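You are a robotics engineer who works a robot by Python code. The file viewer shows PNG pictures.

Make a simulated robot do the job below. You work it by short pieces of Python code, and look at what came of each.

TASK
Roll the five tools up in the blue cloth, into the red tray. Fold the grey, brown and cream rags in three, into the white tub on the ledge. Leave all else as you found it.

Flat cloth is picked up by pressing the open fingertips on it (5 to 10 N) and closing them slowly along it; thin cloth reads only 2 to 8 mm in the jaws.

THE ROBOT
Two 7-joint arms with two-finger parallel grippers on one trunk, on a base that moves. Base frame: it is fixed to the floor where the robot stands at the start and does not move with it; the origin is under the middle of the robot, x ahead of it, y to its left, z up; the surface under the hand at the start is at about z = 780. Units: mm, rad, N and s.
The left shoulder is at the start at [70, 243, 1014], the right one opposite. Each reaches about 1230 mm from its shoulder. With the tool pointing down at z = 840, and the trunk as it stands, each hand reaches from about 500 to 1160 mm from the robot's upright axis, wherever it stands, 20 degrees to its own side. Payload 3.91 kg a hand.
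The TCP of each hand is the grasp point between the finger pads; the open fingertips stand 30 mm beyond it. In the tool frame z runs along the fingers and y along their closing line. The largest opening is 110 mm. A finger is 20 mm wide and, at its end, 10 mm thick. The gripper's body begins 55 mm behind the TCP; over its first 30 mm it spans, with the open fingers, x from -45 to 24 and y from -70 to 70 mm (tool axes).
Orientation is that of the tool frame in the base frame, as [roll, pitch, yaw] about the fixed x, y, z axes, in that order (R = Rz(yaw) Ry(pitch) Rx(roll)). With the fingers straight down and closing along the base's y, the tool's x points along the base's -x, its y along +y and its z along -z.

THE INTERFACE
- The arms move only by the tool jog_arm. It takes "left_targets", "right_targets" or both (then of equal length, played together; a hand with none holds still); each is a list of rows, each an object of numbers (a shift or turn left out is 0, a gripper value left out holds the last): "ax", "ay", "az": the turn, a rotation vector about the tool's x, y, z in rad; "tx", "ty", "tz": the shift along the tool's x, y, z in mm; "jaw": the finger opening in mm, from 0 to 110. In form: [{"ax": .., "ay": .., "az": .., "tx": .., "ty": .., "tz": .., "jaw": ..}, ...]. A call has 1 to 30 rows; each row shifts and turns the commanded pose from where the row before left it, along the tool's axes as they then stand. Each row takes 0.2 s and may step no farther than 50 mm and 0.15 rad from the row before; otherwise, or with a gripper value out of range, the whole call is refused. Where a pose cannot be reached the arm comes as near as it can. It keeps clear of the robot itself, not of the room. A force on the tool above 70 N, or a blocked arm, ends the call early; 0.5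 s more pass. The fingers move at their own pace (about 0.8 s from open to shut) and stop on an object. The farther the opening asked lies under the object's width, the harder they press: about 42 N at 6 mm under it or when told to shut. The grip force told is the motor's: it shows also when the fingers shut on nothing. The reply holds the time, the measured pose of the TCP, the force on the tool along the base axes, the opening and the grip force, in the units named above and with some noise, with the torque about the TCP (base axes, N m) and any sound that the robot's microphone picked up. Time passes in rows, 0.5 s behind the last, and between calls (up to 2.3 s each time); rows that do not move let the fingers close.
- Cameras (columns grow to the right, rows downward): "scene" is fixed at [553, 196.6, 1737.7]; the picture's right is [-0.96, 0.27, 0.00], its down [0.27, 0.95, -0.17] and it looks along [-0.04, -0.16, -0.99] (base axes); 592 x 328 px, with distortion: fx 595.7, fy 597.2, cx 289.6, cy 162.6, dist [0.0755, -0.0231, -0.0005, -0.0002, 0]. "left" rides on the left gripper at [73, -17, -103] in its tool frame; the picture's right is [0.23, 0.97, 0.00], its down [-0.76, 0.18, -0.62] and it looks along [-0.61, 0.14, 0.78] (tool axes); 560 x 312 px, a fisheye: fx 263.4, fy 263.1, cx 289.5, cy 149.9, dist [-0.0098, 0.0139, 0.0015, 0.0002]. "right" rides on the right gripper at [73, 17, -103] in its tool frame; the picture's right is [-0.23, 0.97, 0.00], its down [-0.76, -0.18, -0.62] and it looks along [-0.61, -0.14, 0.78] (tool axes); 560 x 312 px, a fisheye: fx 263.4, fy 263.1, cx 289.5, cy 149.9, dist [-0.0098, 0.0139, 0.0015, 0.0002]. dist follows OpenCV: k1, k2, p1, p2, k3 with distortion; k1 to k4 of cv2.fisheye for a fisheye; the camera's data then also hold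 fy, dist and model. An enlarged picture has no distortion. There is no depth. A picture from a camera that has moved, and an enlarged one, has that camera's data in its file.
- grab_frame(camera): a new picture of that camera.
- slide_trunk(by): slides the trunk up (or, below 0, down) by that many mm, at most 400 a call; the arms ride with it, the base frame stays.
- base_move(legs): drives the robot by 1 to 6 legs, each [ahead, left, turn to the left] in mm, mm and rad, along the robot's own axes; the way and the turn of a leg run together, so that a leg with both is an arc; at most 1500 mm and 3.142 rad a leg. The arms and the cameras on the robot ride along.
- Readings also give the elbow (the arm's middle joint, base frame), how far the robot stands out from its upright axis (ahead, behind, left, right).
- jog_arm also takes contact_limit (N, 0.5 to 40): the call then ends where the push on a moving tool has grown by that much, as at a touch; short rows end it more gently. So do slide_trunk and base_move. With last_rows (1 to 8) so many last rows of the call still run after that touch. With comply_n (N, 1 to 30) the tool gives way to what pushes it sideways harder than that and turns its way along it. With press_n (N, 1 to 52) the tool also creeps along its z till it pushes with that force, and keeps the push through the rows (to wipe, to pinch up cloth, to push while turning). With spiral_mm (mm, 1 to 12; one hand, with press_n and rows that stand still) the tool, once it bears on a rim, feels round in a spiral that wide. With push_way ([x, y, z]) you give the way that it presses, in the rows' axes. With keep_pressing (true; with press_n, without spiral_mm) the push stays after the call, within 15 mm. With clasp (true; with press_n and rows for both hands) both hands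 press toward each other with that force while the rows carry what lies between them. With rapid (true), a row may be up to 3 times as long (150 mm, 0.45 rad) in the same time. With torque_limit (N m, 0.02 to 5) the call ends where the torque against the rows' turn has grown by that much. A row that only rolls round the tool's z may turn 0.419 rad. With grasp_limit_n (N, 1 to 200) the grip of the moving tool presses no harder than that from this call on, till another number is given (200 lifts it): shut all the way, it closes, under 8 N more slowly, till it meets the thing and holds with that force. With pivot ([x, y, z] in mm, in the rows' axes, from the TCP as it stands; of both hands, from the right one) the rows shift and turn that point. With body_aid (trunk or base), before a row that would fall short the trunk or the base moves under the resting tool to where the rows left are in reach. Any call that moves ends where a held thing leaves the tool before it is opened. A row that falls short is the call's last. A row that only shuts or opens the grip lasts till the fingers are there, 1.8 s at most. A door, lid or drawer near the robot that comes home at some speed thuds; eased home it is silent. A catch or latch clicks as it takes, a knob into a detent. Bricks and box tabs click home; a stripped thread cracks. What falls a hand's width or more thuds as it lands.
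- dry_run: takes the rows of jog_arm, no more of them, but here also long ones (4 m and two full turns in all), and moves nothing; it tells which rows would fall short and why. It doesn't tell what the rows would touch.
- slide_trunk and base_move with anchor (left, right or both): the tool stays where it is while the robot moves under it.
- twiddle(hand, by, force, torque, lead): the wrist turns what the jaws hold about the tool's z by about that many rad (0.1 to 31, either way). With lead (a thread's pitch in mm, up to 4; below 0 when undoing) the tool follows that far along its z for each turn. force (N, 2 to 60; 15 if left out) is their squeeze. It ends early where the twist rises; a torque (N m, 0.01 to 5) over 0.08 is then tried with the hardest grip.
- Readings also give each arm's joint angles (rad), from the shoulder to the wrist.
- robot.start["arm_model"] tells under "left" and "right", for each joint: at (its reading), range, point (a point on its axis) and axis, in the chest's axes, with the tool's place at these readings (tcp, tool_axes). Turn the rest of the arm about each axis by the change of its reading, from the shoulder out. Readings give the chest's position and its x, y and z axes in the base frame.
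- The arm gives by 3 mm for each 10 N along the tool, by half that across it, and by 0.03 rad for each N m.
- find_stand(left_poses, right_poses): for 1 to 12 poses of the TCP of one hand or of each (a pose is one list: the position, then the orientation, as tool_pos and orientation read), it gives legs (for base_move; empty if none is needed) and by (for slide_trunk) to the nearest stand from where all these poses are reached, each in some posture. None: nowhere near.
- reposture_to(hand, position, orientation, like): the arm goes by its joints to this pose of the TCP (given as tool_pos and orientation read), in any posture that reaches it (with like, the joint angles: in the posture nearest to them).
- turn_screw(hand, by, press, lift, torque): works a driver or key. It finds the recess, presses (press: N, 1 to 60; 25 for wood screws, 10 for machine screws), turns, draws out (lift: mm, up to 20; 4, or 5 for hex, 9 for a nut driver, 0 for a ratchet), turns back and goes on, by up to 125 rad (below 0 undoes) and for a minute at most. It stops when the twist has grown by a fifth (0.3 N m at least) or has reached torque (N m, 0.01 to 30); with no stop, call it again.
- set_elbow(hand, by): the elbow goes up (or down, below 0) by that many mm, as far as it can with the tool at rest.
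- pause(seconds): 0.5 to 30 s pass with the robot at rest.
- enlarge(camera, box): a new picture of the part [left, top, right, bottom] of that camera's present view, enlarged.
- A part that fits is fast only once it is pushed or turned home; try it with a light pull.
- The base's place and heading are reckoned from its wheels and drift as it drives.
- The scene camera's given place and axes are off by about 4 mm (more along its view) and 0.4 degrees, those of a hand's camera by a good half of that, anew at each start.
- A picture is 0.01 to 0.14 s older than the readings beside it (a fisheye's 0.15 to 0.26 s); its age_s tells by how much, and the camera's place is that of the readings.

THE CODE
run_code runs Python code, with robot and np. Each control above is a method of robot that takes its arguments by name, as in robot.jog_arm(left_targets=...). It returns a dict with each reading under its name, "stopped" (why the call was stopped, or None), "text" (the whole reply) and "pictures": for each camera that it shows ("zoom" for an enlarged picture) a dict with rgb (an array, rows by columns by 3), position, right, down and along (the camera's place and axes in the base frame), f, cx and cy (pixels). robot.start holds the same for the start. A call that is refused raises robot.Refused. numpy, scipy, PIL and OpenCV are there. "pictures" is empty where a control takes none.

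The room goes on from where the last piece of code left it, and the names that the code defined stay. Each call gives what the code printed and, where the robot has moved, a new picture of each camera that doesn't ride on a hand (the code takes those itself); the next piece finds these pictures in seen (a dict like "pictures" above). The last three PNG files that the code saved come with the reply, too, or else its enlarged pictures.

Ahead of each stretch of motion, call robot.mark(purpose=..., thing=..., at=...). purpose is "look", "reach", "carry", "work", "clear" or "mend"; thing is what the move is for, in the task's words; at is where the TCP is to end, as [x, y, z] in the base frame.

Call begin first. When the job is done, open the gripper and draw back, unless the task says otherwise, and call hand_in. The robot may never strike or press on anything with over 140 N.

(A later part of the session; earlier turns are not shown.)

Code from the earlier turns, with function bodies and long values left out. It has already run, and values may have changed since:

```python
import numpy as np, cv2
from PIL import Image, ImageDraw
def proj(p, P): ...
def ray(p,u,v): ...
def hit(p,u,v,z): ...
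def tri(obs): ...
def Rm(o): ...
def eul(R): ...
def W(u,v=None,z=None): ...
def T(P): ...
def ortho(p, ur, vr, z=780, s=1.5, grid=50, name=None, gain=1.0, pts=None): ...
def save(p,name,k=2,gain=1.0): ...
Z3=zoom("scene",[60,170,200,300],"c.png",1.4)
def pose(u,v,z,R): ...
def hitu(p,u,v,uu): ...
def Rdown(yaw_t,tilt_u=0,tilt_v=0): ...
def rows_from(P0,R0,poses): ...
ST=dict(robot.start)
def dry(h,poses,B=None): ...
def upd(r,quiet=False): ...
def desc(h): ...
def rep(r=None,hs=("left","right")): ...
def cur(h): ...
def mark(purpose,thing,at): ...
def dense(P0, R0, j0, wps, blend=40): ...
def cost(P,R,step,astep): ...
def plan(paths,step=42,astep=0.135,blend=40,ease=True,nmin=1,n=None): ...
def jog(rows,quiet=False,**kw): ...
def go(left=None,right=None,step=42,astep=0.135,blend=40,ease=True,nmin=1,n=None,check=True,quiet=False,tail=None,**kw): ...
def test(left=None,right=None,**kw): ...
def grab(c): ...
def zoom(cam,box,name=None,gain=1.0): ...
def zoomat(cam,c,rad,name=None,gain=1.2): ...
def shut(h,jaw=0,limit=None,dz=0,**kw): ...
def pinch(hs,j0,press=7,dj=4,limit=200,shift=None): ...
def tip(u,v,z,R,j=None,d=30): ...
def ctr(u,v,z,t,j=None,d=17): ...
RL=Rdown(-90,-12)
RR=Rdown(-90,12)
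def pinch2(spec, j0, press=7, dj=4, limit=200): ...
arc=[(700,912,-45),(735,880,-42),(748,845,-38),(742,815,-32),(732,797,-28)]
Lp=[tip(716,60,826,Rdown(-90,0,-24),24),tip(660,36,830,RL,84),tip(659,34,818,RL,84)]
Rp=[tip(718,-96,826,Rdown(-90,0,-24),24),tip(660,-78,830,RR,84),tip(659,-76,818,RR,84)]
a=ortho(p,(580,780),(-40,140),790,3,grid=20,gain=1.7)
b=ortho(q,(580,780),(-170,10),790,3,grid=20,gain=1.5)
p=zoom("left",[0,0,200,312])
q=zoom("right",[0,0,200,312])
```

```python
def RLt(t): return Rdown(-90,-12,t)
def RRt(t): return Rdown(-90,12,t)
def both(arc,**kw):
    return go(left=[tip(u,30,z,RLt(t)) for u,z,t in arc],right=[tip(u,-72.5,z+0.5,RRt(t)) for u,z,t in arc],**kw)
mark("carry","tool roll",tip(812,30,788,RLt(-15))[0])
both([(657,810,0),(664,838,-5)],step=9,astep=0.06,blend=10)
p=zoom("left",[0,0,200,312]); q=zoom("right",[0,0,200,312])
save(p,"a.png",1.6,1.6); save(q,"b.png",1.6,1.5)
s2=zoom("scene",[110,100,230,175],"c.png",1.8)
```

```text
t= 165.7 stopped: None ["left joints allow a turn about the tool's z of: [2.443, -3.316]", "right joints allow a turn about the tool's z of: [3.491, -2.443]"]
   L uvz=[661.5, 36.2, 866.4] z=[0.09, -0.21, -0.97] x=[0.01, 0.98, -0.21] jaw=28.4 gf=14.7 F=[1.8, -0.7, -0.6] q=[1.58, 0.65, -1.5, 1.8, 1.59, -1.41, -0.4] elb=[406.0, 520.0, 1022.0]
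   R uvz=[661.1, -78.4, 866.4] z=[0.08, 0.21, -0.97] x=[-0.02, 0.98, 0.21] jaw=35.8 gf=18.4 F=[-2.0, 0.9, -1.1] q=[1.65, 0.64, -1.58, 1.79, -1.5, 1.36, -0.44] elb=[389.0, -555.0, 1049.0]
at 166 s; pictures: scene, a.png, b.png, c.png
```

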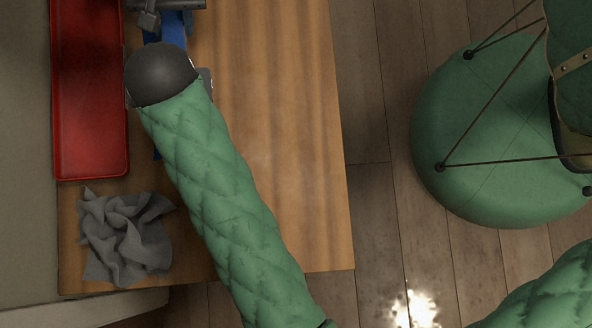

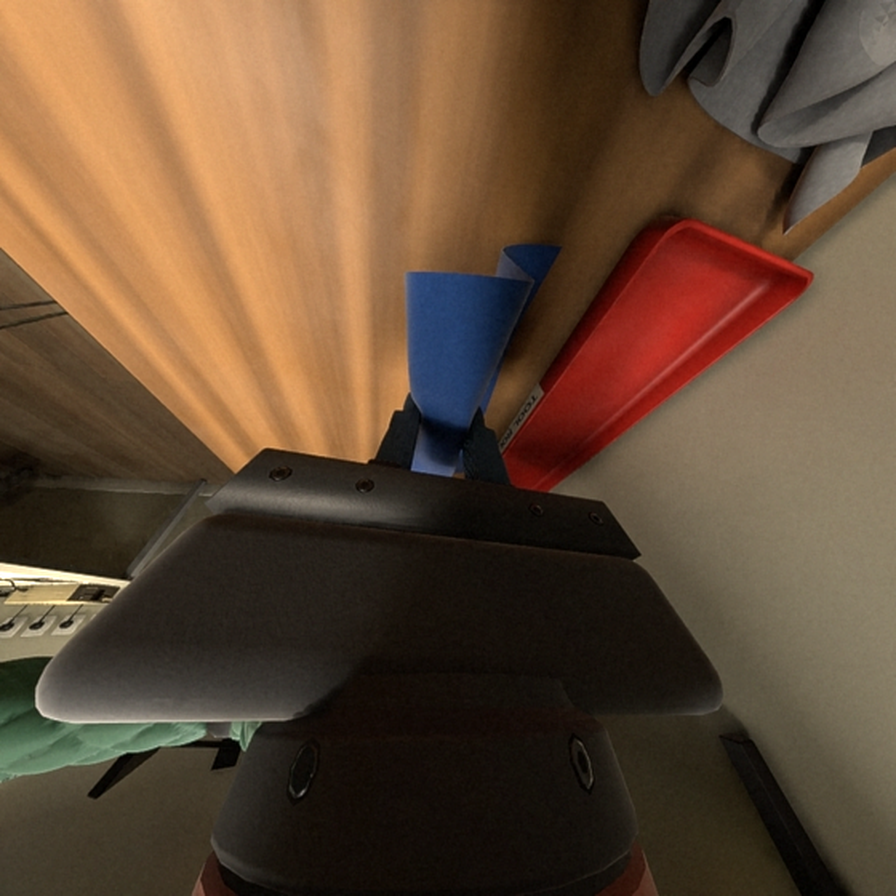

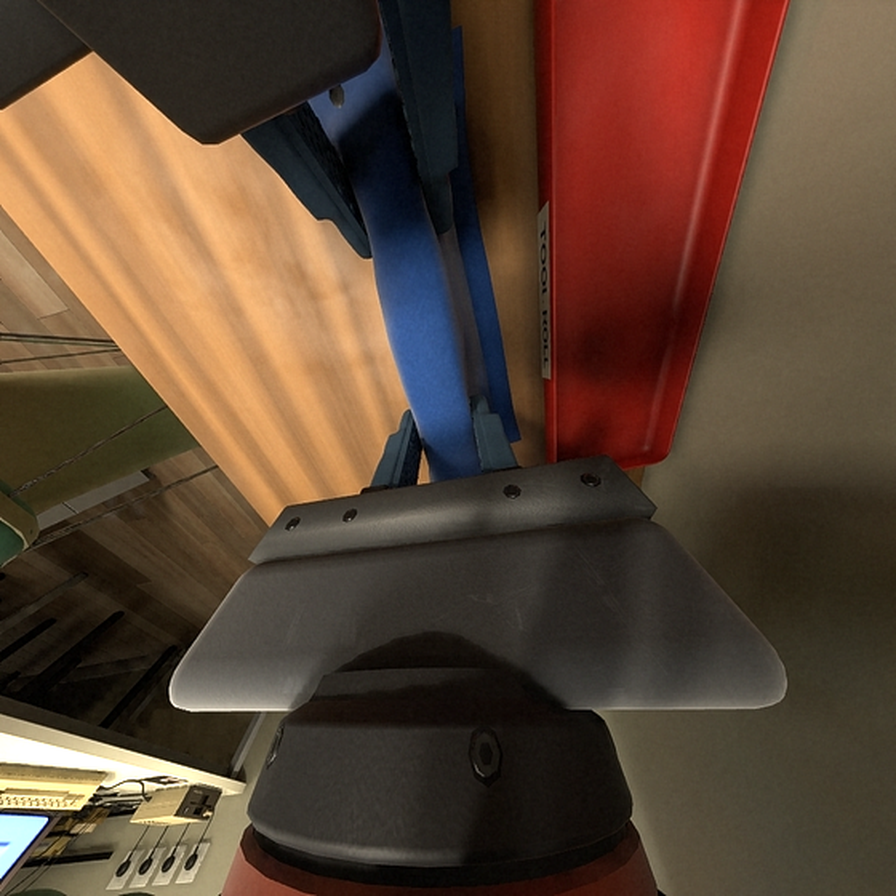

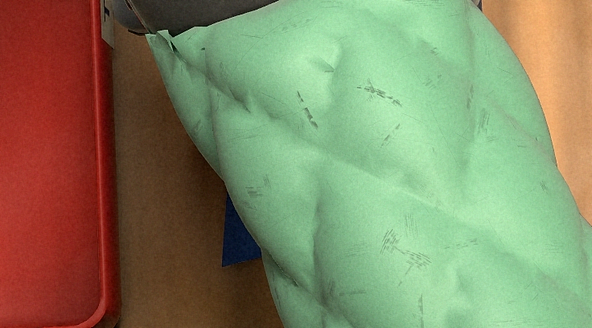

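```python
arc=[(740,830,-14),(798,827,-22),(823,810,-30)]
print(test(left=[tip(u,30,z,RLt(t)) for u,z,t in arc],right=[tip(u,-72.5,z,RRt(t)) for u,z,t in arc]))
both(arc,step=11,astep=0.06,blend=14)
p=zoom("left",[0,0,200,312]); q=zoom("right",[0,0,200,312])
save(p,"a.png",1.6,1.8); save(q,"b.png",1.6,1.6)
s2=zoom("scene",[40,100,160,195],"c.png",1.8)
```

```text
every row is in reach
t= 169.6 stopped: None ["left joints allow a turn about the tool's z of: [2.443, -4.538]", "right joints allow a turn about the tool's z of: [4.189, -2.443]"]
   L uvz=[808.3, 35.6, 836.0] z=[0.49, -0.21, -0.85] x=[0.1, 0.98, -0.18] jaw=28.0 gf=14.8 F=[1.7, -0.5, 0.0] q=[1.54, 0.58, -1.54, 1.62, 1.18, -1.14, -0.5] elb=[423.0, 489.0, 1003.0]
   R uvz=[808.6, -79.1, 836.0] z=[0.49, 0.21, -0.84] x=[-0.1, 0.98, 0.18] jaw=35.8 gf=18.8 F=[-1.8, 1.1, -1.8] q=[1.6, 0.57, -1.63, 1.61, -1.92, 1.07, -0.51] elb=[410.0, -523.0, 1028.0]
at 170 s; pictures: scene, a.png, b.png, c.png
```

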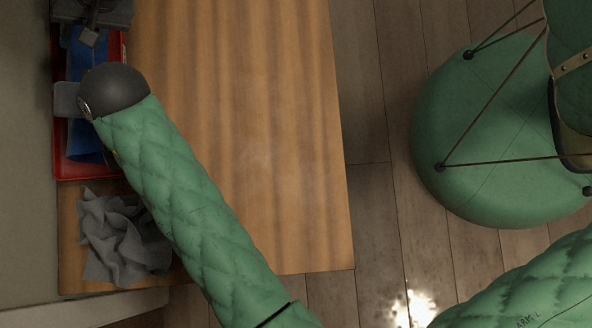

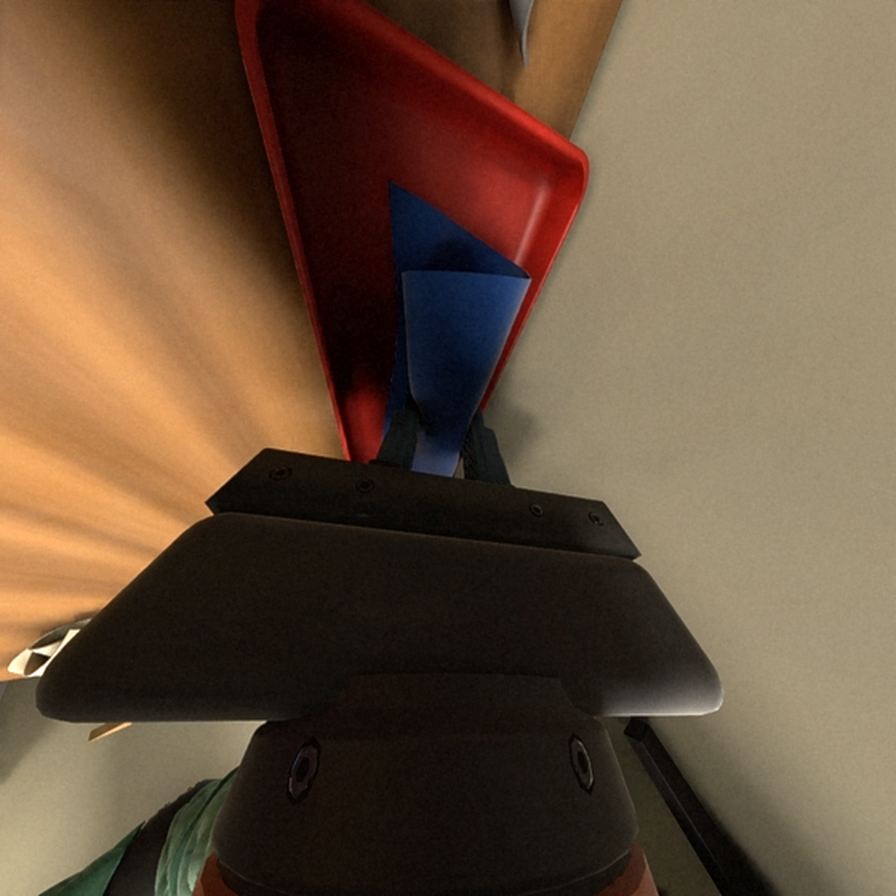

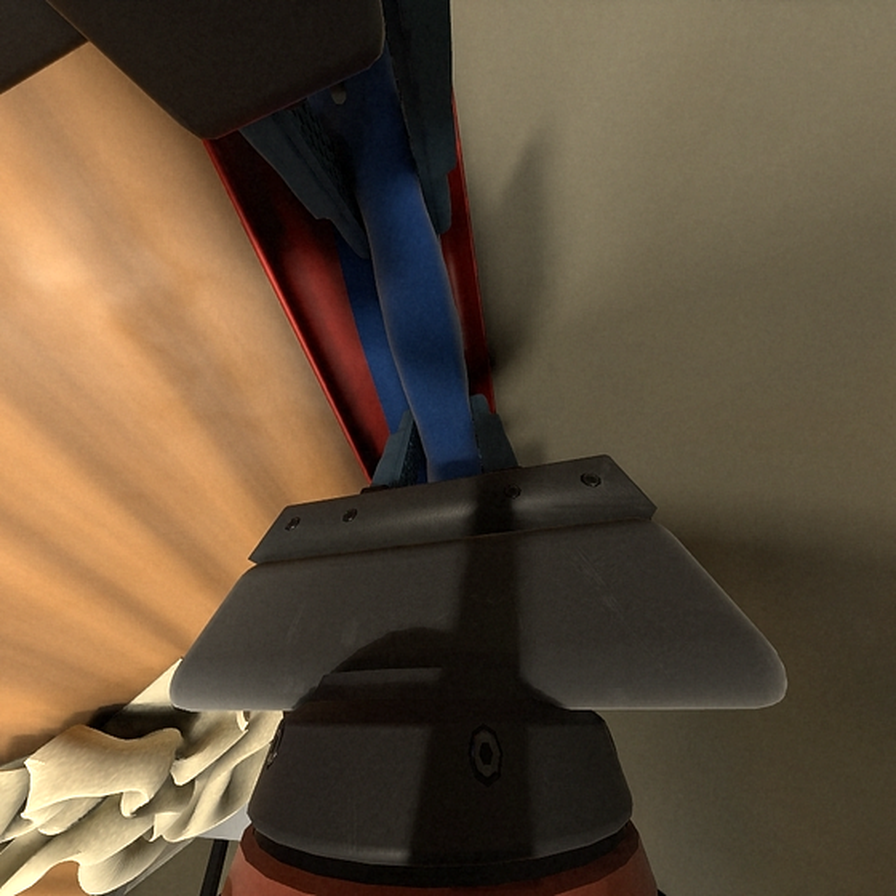

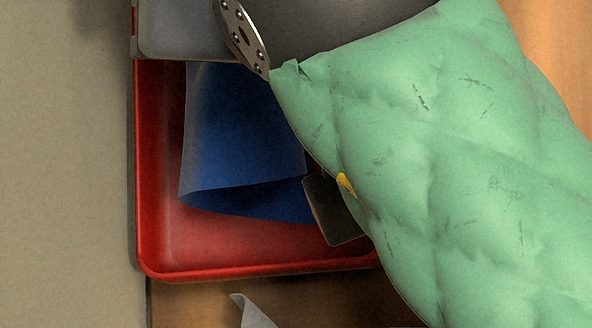

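```python
both([(821,797,-27)],step=3,ease=False,contact_limit=2.5)
zl=T(cur("left")[0])[2]+30*T(cur("left")[1][:,2])[2]; print(zl)
mark("clear","tool roll",(740,60,880))
go(left=[tip(819,30,zl+5,RLt(-24),52)],right=[tip(819,-72.5,zl+6,RRt(-24),58)],n=5,ease=False,tail=[dict()],grasp_limit_n=200)
p=zoom("left",[0,0,200,312]); q=zoom("right",[0,0,200,312])
save(p,"a.png",1.6,1.8); save(q,"b.png",1.6,1.6)
```

```text
t= 171.3 stopped: stopped in row 5 (left hand): the force on the tool changed by as much as was asked; the commanded pose now lies on the row's line, as far along as the tool got ["left joints allow a turn about the tool's z of: [2.443, -4.538]", "right joints allow a turn about the tool's z of: [3.665, -2.443]", "stopped in row 5 (left hand): the force on the tool changed by as much as was asked; the commanded pose now lies on the row's line, as far along as the tool got"]
   L uvz=[807.9, 35.9, 825.5] z=[0.45, -0.21, -0.87] x=[0.09, 0.98, -0.19] jaw=27.8 gf=15.3 F=[1.3, -0.2, 0.2] q=[1.53, 0.58, -1.54, 1.6, 1.22, -1.15, -0.52] elb=[424.0, 487.0, 997.0]
   R uvz=[807.5, -78.8, 826.5] z=[0.45, 0.21, -0.87] x=[-0.09, 0.98, 0.18] jaw=35.6 gf=19.3 F=[-1.3, 0.7, -0.4] q=[1.6, 0.56, -1.63, 1.59, -1.87, 1.09, -0.53] elb=[413.0, -520.0, 1024.0]
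799.4693394080771
t= 173.1 stopped: None ["left joints allow a turn about the tool's z of: [2.443, -3.665]", "right joints allow a turn about the tool's z of: [3.665, -2.443]"]
   L uvz=[807.0, 36.3, 831.3] z=[0.41, -0.2, -0.89] x=[0.09, 0.98, -0.18] jaw=51.6 gf=0.0 F=[0.1, -0.1, -0.1] q=[1.54, 0.57, -1.53, 1.58, 1.27, -1.19, -0.55] elb=[427.0, 482.0, 1002.0]
   R uvz=[807.5, -79.0, 832.3] z=[0.4, 0.21, -0.89] x=[-0.08, 0.98, 0.2] jaw=58.2 gf=0.1 F=[-0.3, 0.5, -0.1] q=[1.6, 0.56, -1.62, 1.56, -1.8, 1.13, -0.56] elb=[415.0, -515.0, 1027.0]
at 173 s; pictures: scene, a.png, b.png
```

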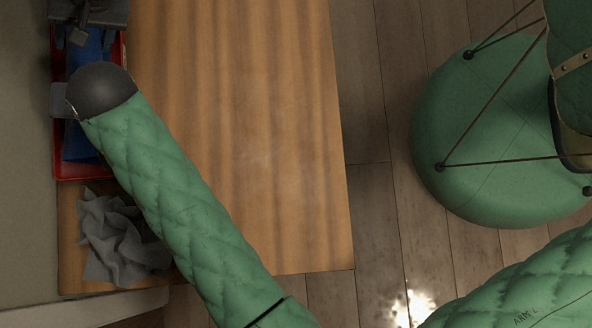

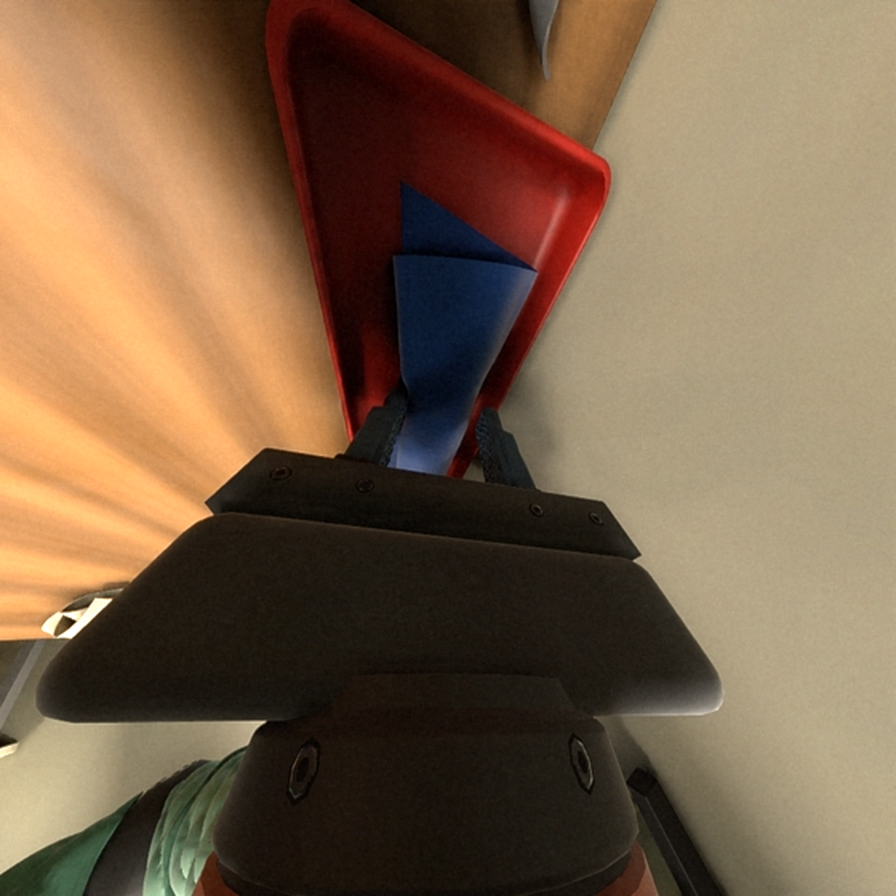

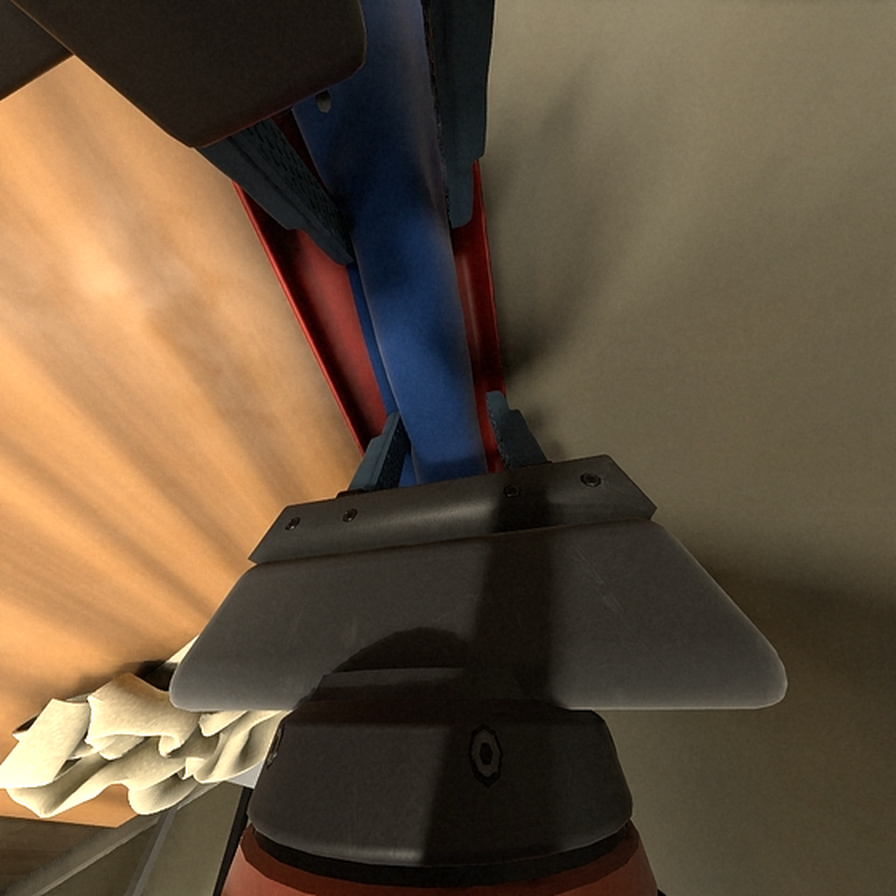

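```python
mark("clear","tool roll",(780,45,880))
Lp=[tip(798,40,846,RLt(-24),52),((735,150,885),Rdown(-40,-4,-25),44),((725,228,895),Rdown(0,0,-25),40)]
Rp=[tip(798,-82,846,RRt(-24),58),((700,-80,872),Rdown(-40,6,-18),46),((640,-40,868),Rdown(15,0,-12),40)]
go(left=Lp,right=Rp,step=26,astep=0.12,blend=18)
s=zoomat("scene",(810,-15,800),125,"a.png",1.6)
GL=zoom("left",[150,0,430,200],"b.png",1.4)
GR=zoom("right",[0,0,200,312]); save(GR,"c.png",1.8,1.4)
```

```text
t= 178.0 stopped: None ["left joints allow a turn about the tool's z of: [4.014, -2.094]", "right joints allow a turn about the tool's z of: [5.061, -0.873]"]
   L uvz=[725.1, 227.2, 896.1] z=[0.42, 0.0, -0.91] x=[-0.91, -0.0, -0.42] jaw=39.6 gf=0.0 F=[0.2, 0.0, -0.2] q=[1.54, 0.88, -1.41, 1.84, 1.22, -1.46, 0.98] elb=[328.0, 616.0, 1010.0]
   R uvz=[640.2, -40.0, 868.3] z=[0.21, -0.0, -0.98] x=[-0.94, -0.26, -0.2] jaw=40.2 gf=0.0 F=[-0.1, 0.7, 0.1] q=[1.77, 0.53, -1.73, 1.85, -1.63, 1.42, -2.1] elb=[411.0, -507.0, 1105.0]
at 178 s; pictures: scene, a.png, b.png, c.png
```

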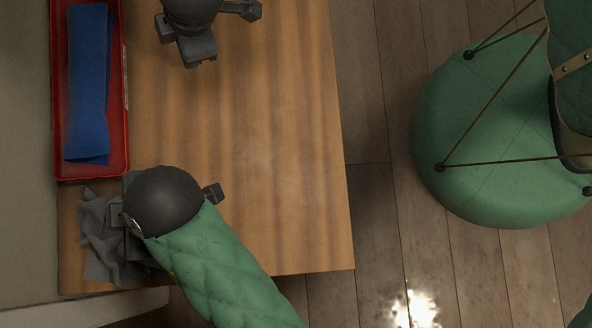

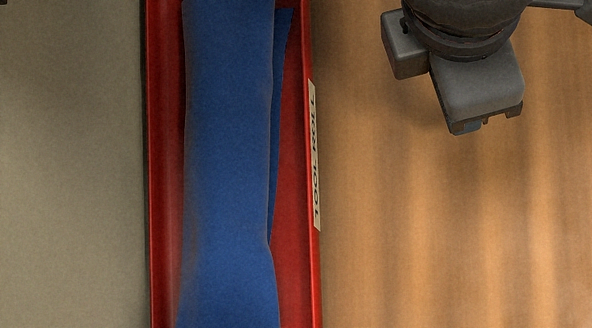

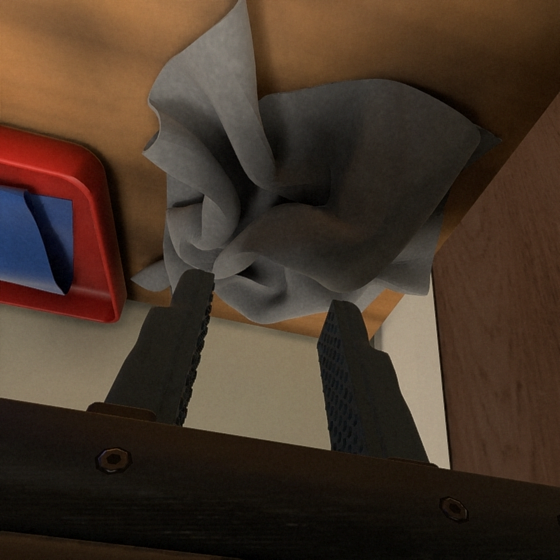

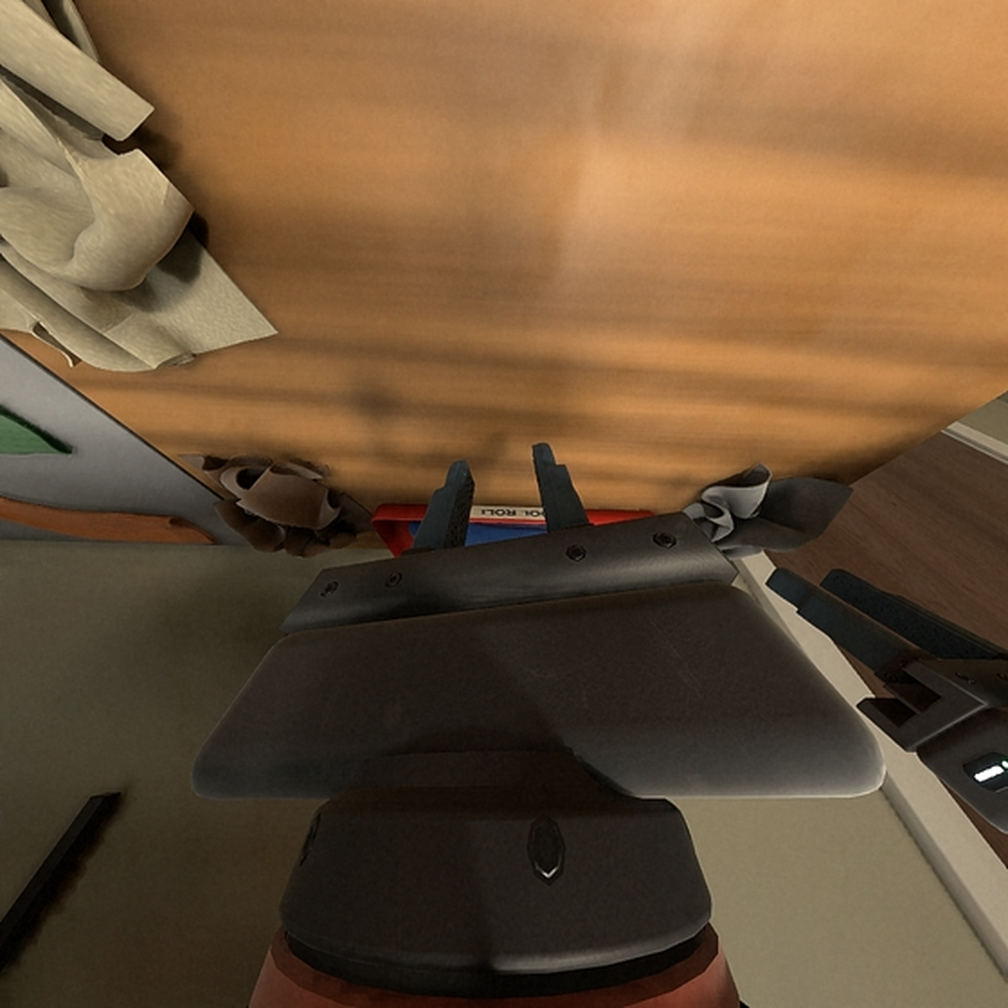

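```python
E=zoomat("left",(815,100,795),55,"a.png",2.0)
GL2=zoom("left",[195,0,415,130],"b.png",1.6)
GR2=zoom("right",[385,115,490,185],"c.png",1.6)
print(T(GL["position"]),T(GR2["position"]))
for nm,a,b in [("near right",(417,94),(243,0)),("far right",(172,40),(131,278)),("far left",(178,276),(429,295)),("near left",(389,275),(502,139))]:
    X,e=tri([(Z3,*a),(GL,*b)]); print(nm,T(X).round(1),np.round(e,1))
```

```text
[616.2469589  209.48595574 958.8       ] [546.43654467 -42.37018587 952.8       ]
near right [665.9 200.8 831.6] [2.2 2.2]
far right [821.2 151.7 801.1] [2.6 2.6]
far left [810.7 312.7 788.3] [19.4 19.4]
near left [700.4 306.8 781.5] [3.7 3.7]
at 178 s; pictures: a.png, b.png, c.png
```

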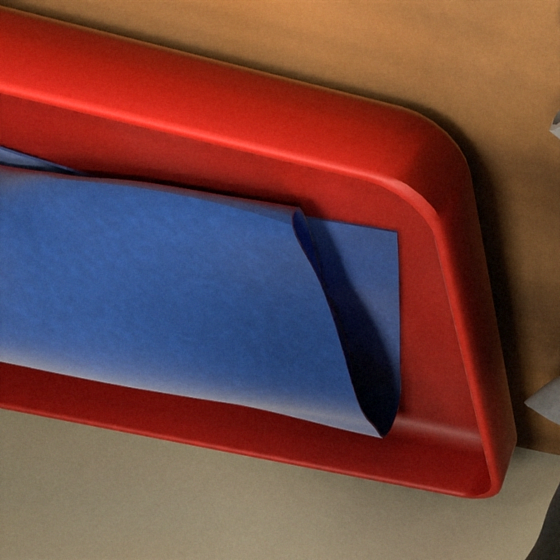

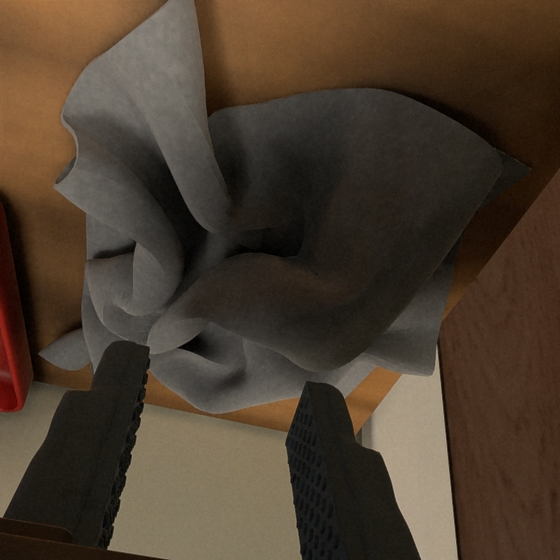

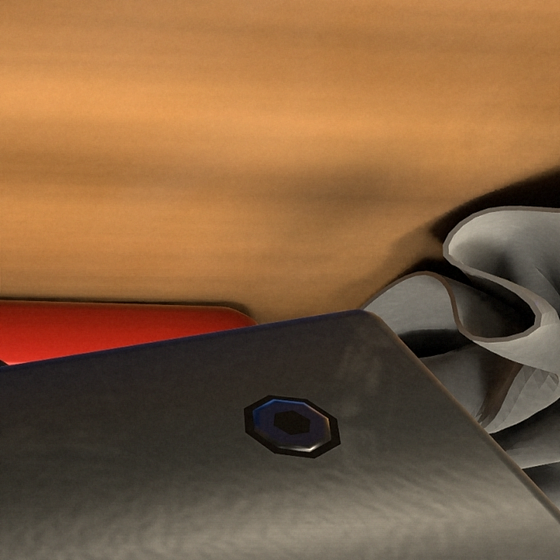

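```python
im=Z3["rgb"][20:310,140:440]; Image.fromarray(np.clip(im*2.0,0,255).astype(np.uint8)).resize((1050,1015),Image.LANCZOS).save("a.png")
GL3=zoom("left",[215,0,315,60],"b.png",1.8)
GR3=zoom("right",[450,110,540,200],"c.png",1.8)
```

```text
at 178 s; pictures: a.png, b.png, c.png
```

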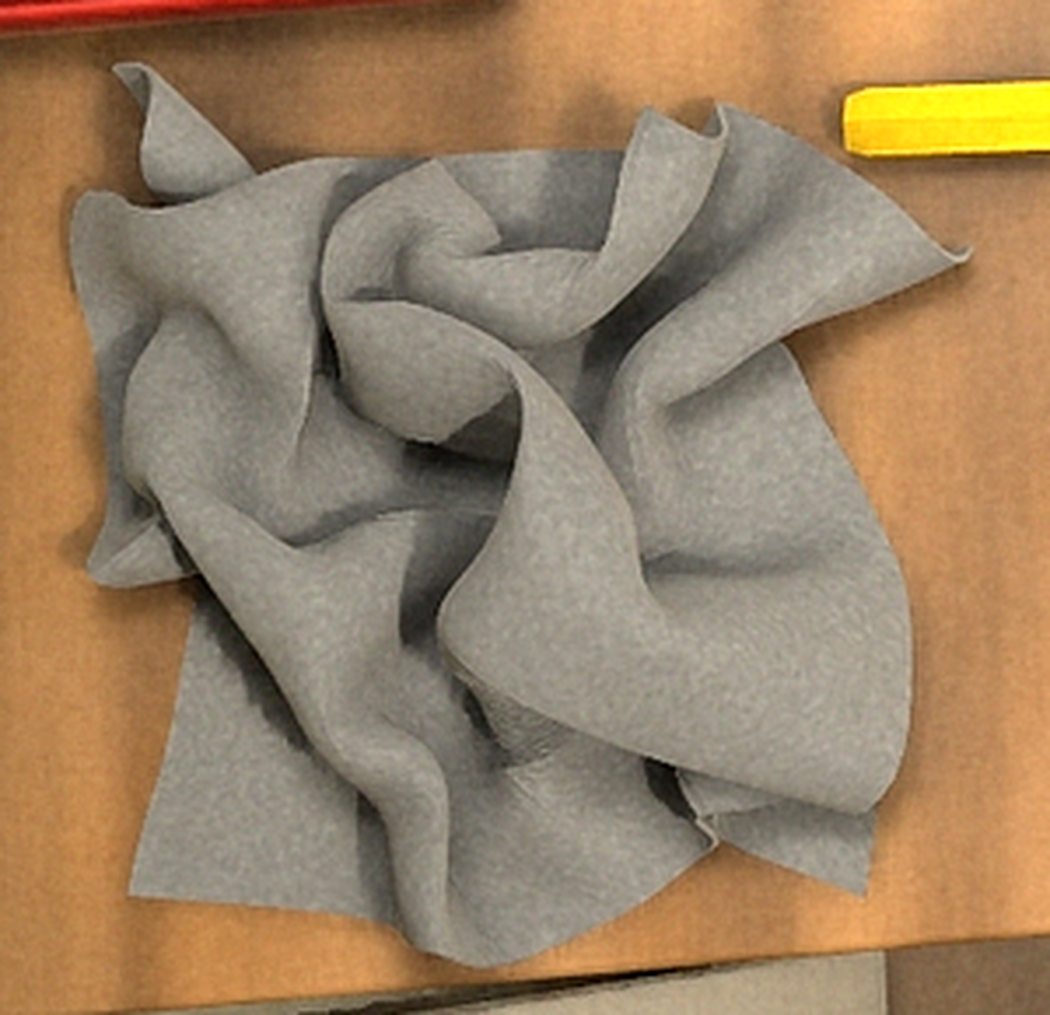

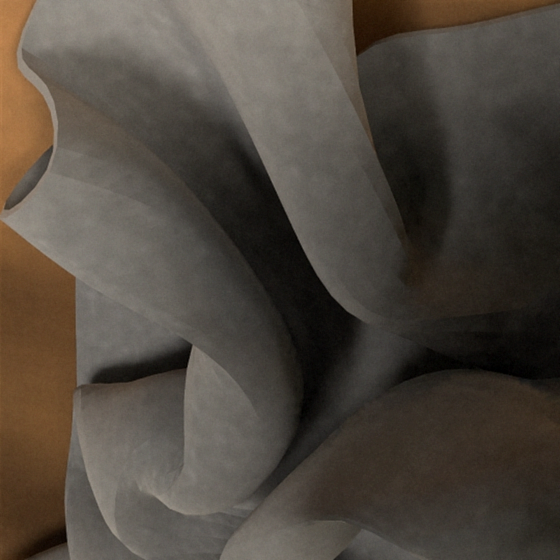

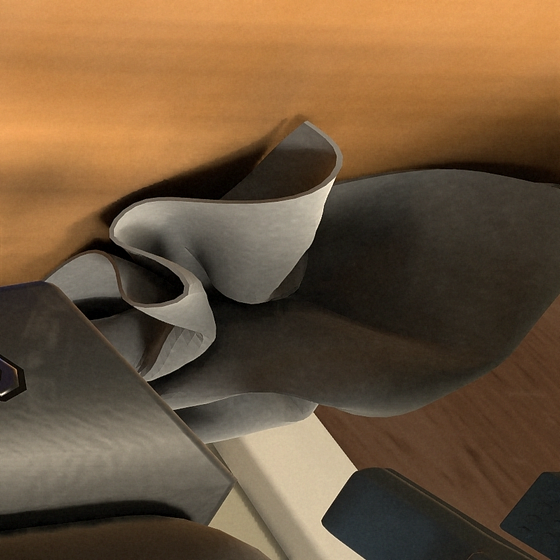

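```python
def epi(pa,uva,pb,zs=(785,800,815,830,845)):
    return [(z,T(hit(pa,*uva,z)).round(0).tolist(),proj(pb,hit(pa,*uva,z)).round().tolist()) for z in zs]
def z3(x,y): return (140+x/3.5,20+y/3.5)
for nm,uv in [("corner",(305,121)),("crest",(338,168)),("top mid",(250,200)),("rear",(113,228)),("near edge",(222,197))]:
    print(nm)
    for z,P,q in epi(GR3,uv,Z3): print("   ",z,P,np.round((np.array(q)-[140,20])*3.5), proj(GL,W(P)).round())
```

```text
corner
    785 [680.0, 194.0, 785.0] [938. 242.] [243. -18.]
    800 [668.0, 173.0, 800.0] [984. 108.] [165. -76.]
    815 [656.0, 152.0, 815.0] [1029.  -24.] [  53. -158.]
    830 [644.0, 131.0, 830.0] [1078. -164.] [-124. -288.]
    845 [632.0, 110.0, 845.0] [1127. -304.] [-440. -521.]
crest
    785 [696.0, 219.0, 785.0] [850. 385.] [305.  60.]
    800 [683.0, 195.0, 800.0] [903. 242.] [238.  16.]
    815 [670.0, 172.0, 815.0] [956.  94.] [148. -44.]
    830 [656.0, 149.0, 830.0] [1012.  -56.] [  12. -143.]
    845 [643.0, 125.0, 845.0] [1068. -210.] [-225. -302.]
top mid
    785 [711.0, 205.0, 785.0] [766. 312.] [260.  93.]
    800 [696.0, 182.0, 800.0] [826. 175.] [195.  52.]
    815 [681.0, 160.0, 815.0] [886.  35.] [107.  -5.]
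    830 [667.0, 138.0, 830.0] [ 948. -112.] [-23. -85.]
    845 [652.0, 116.0, 845.0] [1012. -259.] [-241. -224.]
rear
    785 [725.0, 172.0, 785.0] [679. 140.] [175. 106.]
    800 [709.0, 153.0, 800.0] [746.  14.] [111.  69.]
    815 [693.0, 134.0, 815.0] [ 812. -112.] [22. 18.]
    830 [677.0, 115.0, 830.0] [ 882. -242.] [-110.  -58.]
    845 [661.0, 95.0, 845.0] [ 952. -371.] [-331. -184.]
near edge
    785 [710.0, 195.0, 785.0] [770. 259.] [235.  83.]
    800 [695.0, 174.0, 800.0] [830. 126.] [171.  41.]
    815 [681.0, 153.0, 815.0] [889. -10.] [ 81. -14.]
    830 [666.0, 131.0, 830.0] [ 952. -150.] [ -60. -102.]
    845 [651.0, 110.0, 845.0] [1015. -294.] [-288. -249.]
at 178 s; pictures: none, as the robot has not moved
```

```python
mark("reach","grey rag",(690,194,812))
Lp=[((660,340,900),Rdown(-50,0,-10),34),((610,385,890),Rdown(-90,0,0),30)]
Rp=[((640,60,880),Rdown(-70,0,-5),38),((686,185,872),Rdown(-163),36),((690,194,852),Rdown(-163),36)]
print(test(left=Lp,right=Rp))
go(left=Lp,right=Rp,blend=25,step=40,astep=0.145)
p=zoomat("right",(695,196,795),70,"a.png",1.7)
ortho(p,(640,760),(130,260),792,5,grid=10,name="b.png",gain=1.8);
q=zoomat("left",(700,230,800),90,"c.png",1.7)
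```

```text
every row is in reach
t= 183.9 stopped: None ["left joints allow a turn about the tool's z of: [2.094, -3.84]", "right joints allow a turn about the tool's z of: [2.094, -3.84]"]
   L uvz=[609.8, 386.1, 889.6] z=[0.0, -0.0, -1.0] x=[0.0, 1.0, -0.0] jaw=30.6 gf=0.0 F=[0.2, -0.1, -0.1] q=[1.58, 1.13, -1.44, 1.88, 1.61, -1.7, -0.8] elb=[217.0, 700.0, 1022.0]
   R uvz=[688.0, 193.6, 851.5] z=[-0.0, -0.0, -1.0] x=[0.95, 0.3, -0.0] jaw=37.2 gf=0.2 F=[0.0, 0.4, 0.5] q=[1.73, 0.07, -1.74, 1.34, -1.38, 1.46, 0.92] elb=[476.0, -266.0, 1098.0]
at 184 s; pictures: scene, a.png, b.png, c.png
```

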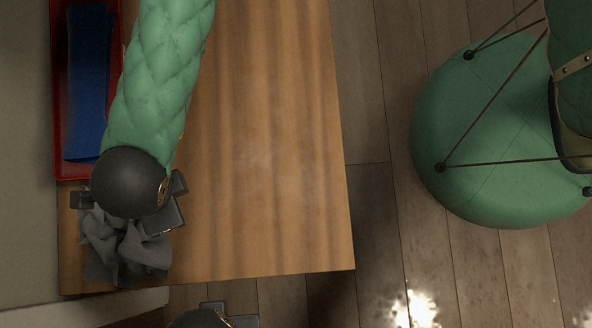

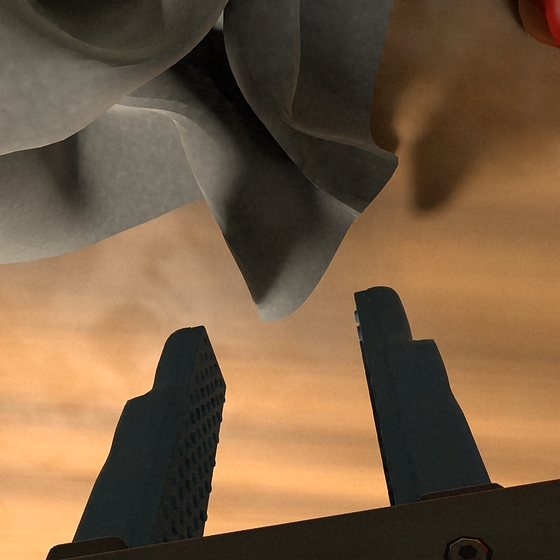

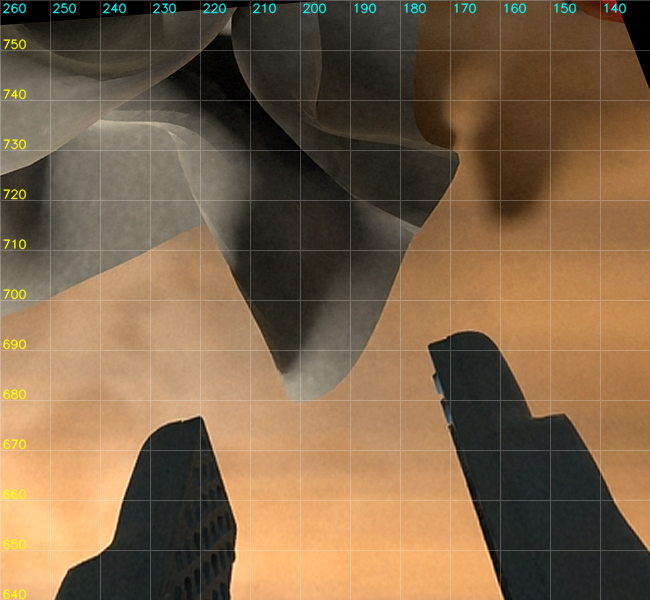

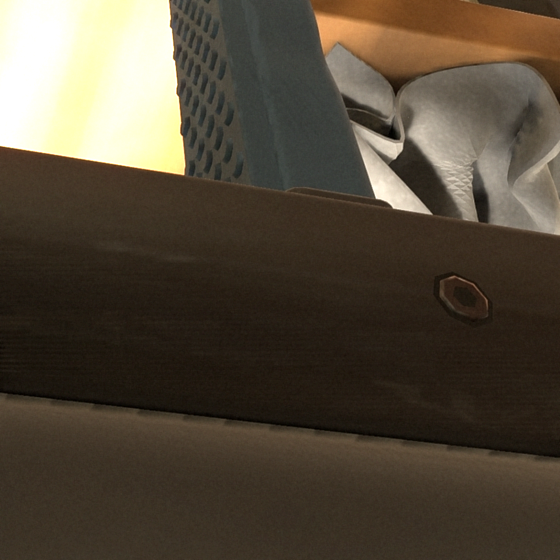

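```python
go(right=[tip(694,200,806,Rdown(-163)),tip(694,200,786,Rdown(-163))],step=12,blend=8,quiet=True)
go(right=[tip(694,200,780.5,Rdown(-163))],step=3,ease=False,contact_limit=2)
jog({"right":[dict(jaw=0),dict(jaw=0)]},grasp_limit_n=200)
p=zoom("right",[200,20,380,190],"a.png",1.7)
```

```text
t= 186.4 stopped: stopped in row 2 (right hand): the force on the tool changed by as much as was asked; the commanded pose now lies on the row's line, as far along as the tool got ["right joints allow a turn about the tool's z of: [2.094, -3.84]", "stopped in row 2 (right hand): the force on the tool changed by as much as was asked; the commanded pose now lies on the row's line, as far along as the tool got"]
   R uvz=[694.6, 200.1, 812.3] z=[0.0, 0.0, -1.0] x=[0.96, 0.29, 0.0] jaw=37.2 gf=0.0 F=[-0.2, 0.6, 0.5] q=[1.7, 0.05, -1.76, 1.31, -1.41, 1.42, 0.92] elb=[479.0, -256.0, 1076.0]
t= 187.4 stopped: None ["right joints allow a turn about the tool's z of: [2.094, -3.84]"]
   R uvz=[694.6, 200.0, 812.8] z=[0.0, -0.0, -1.0] x=[0.96, 0.29, 0.0] jaw=2.4 gf=42.1 F=[0.3, 0.3, 3.7] q=[1.7, 0.05, -1.76, 1.31, -1.41, 1.42, 0.92] elb=[479.0, -256.0, 1076.0]
at 187 s; pictures: scene, a.png
```

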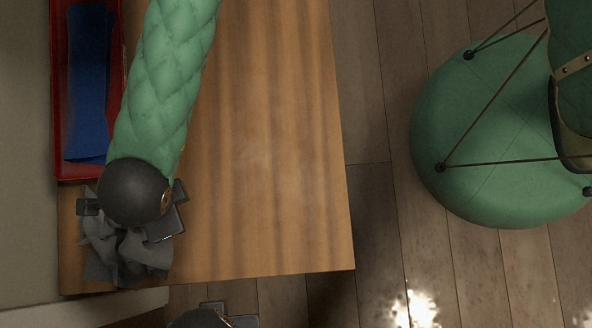

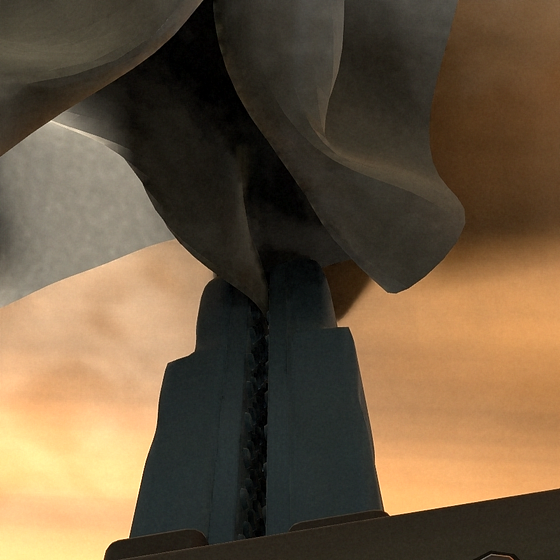

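```python
mark("work","grey rag",(480,-10,830))
go(right=[tip(670,195,812,Rdown(-158)),tip(560,150,815,Rdown(-135)),tip(480,-10,805,Rdown(-112))],step=28,blend=50)
s=zoomat("scene",(640,140,790),190,"a.png",1.6)
S=grab("scene"); ortho(S,(400,880),(-100,340),785,2,grid=20,name="b.png",gain=1.6);
q=zoom("left",[0,0,200,312]); save(q,"c.png",1.6,1.4)
```

```text
t= 190.6 stopped: None ["right joints allow a turn about the tool's z of: [2.618, -3.316]"]
   R uvz=[479.5, -10.5, 834.4] z=[-0.01, 0.0, -1.0] x=[0.37, 0.93, 0.0] jaw=2.4 gf=42.0 F=[0.2, 0.5, 0.4] q=[1.74, 0.54, -1.73, 2.1, -1.48, 1.43, 0.34] elb=[413.0, -507.0, 1093.0]
at 191 s; pictures: scene, a.png, b.png, c.png
```

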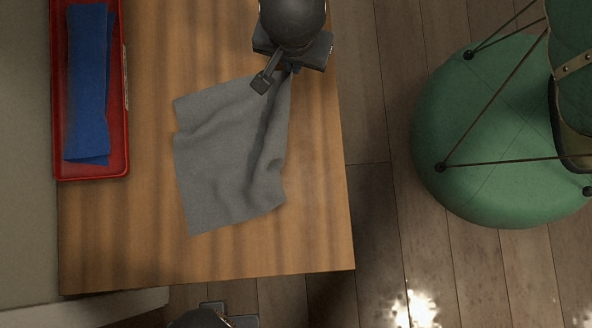

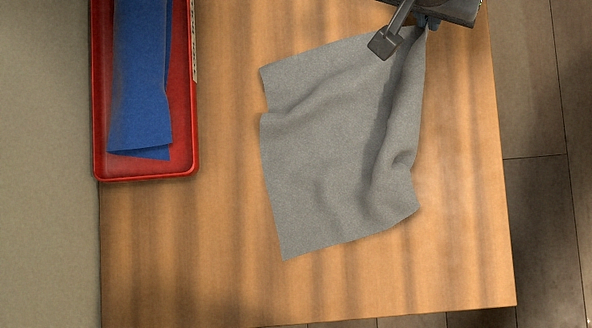

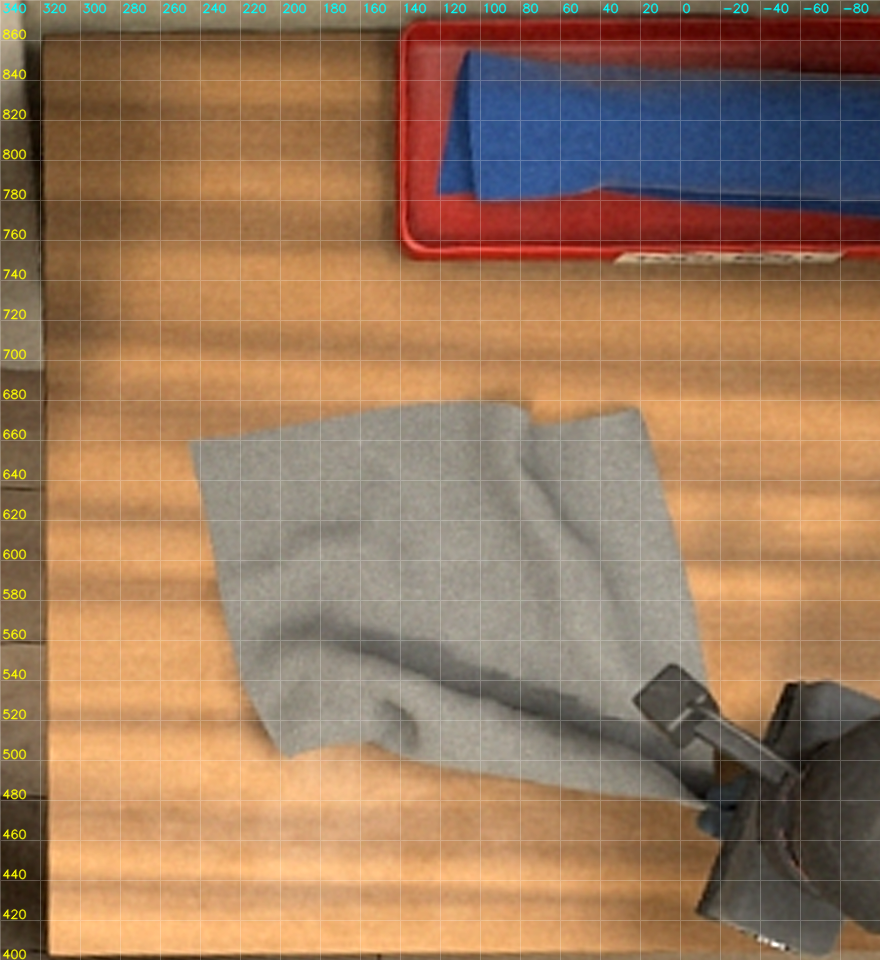

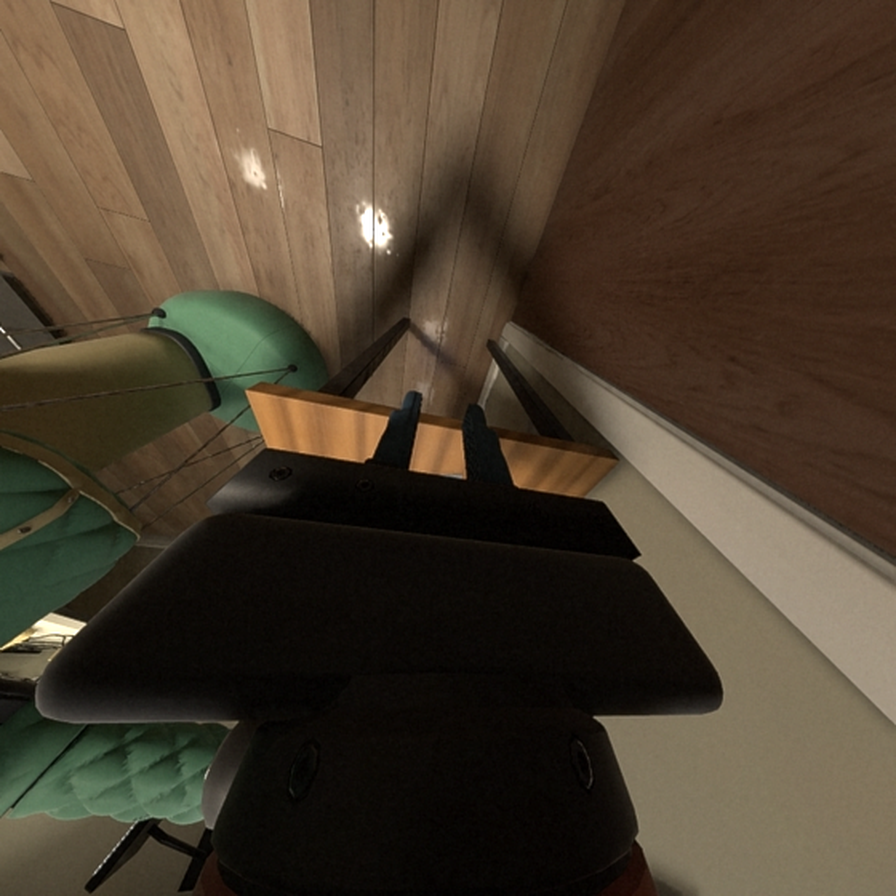

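```python
SG=zoomat("scene",(520,180,790),60,"a.png",1.6)
mark("reach","grey rag",(515,190,812))
go(left=[((530,230,880),Rdown(-95),36),((512,196,860),Rdown(-100),36)],blend=25,step=36)
p=zoomat("left",(515,190,790),70,"b.png",1.5)
ortho(p,(460,600),(110,250),786,5,grid=10,name="c.png",gain=1.6);
```

```text
t= 192.7 stopped: None ["left joints allow a turn about the tool's z of: [2.443, -3.491]"]
   L uvz=[511.6, 195.4, 859.8] z=[-0.0, 0.0, -1.0] x=[0.18, 0.98, -0.0] jaw=36.6 gf=0.1 F=[0.2, 0.0, 0.1] q=[1.54, 0.96, -1.45, 2.16, 1.6, -1.66, -0.53] elb=[294.0, 646.0, 1011.0]
at 193 s; pictures: scene, a.png, b.png, c.png
```

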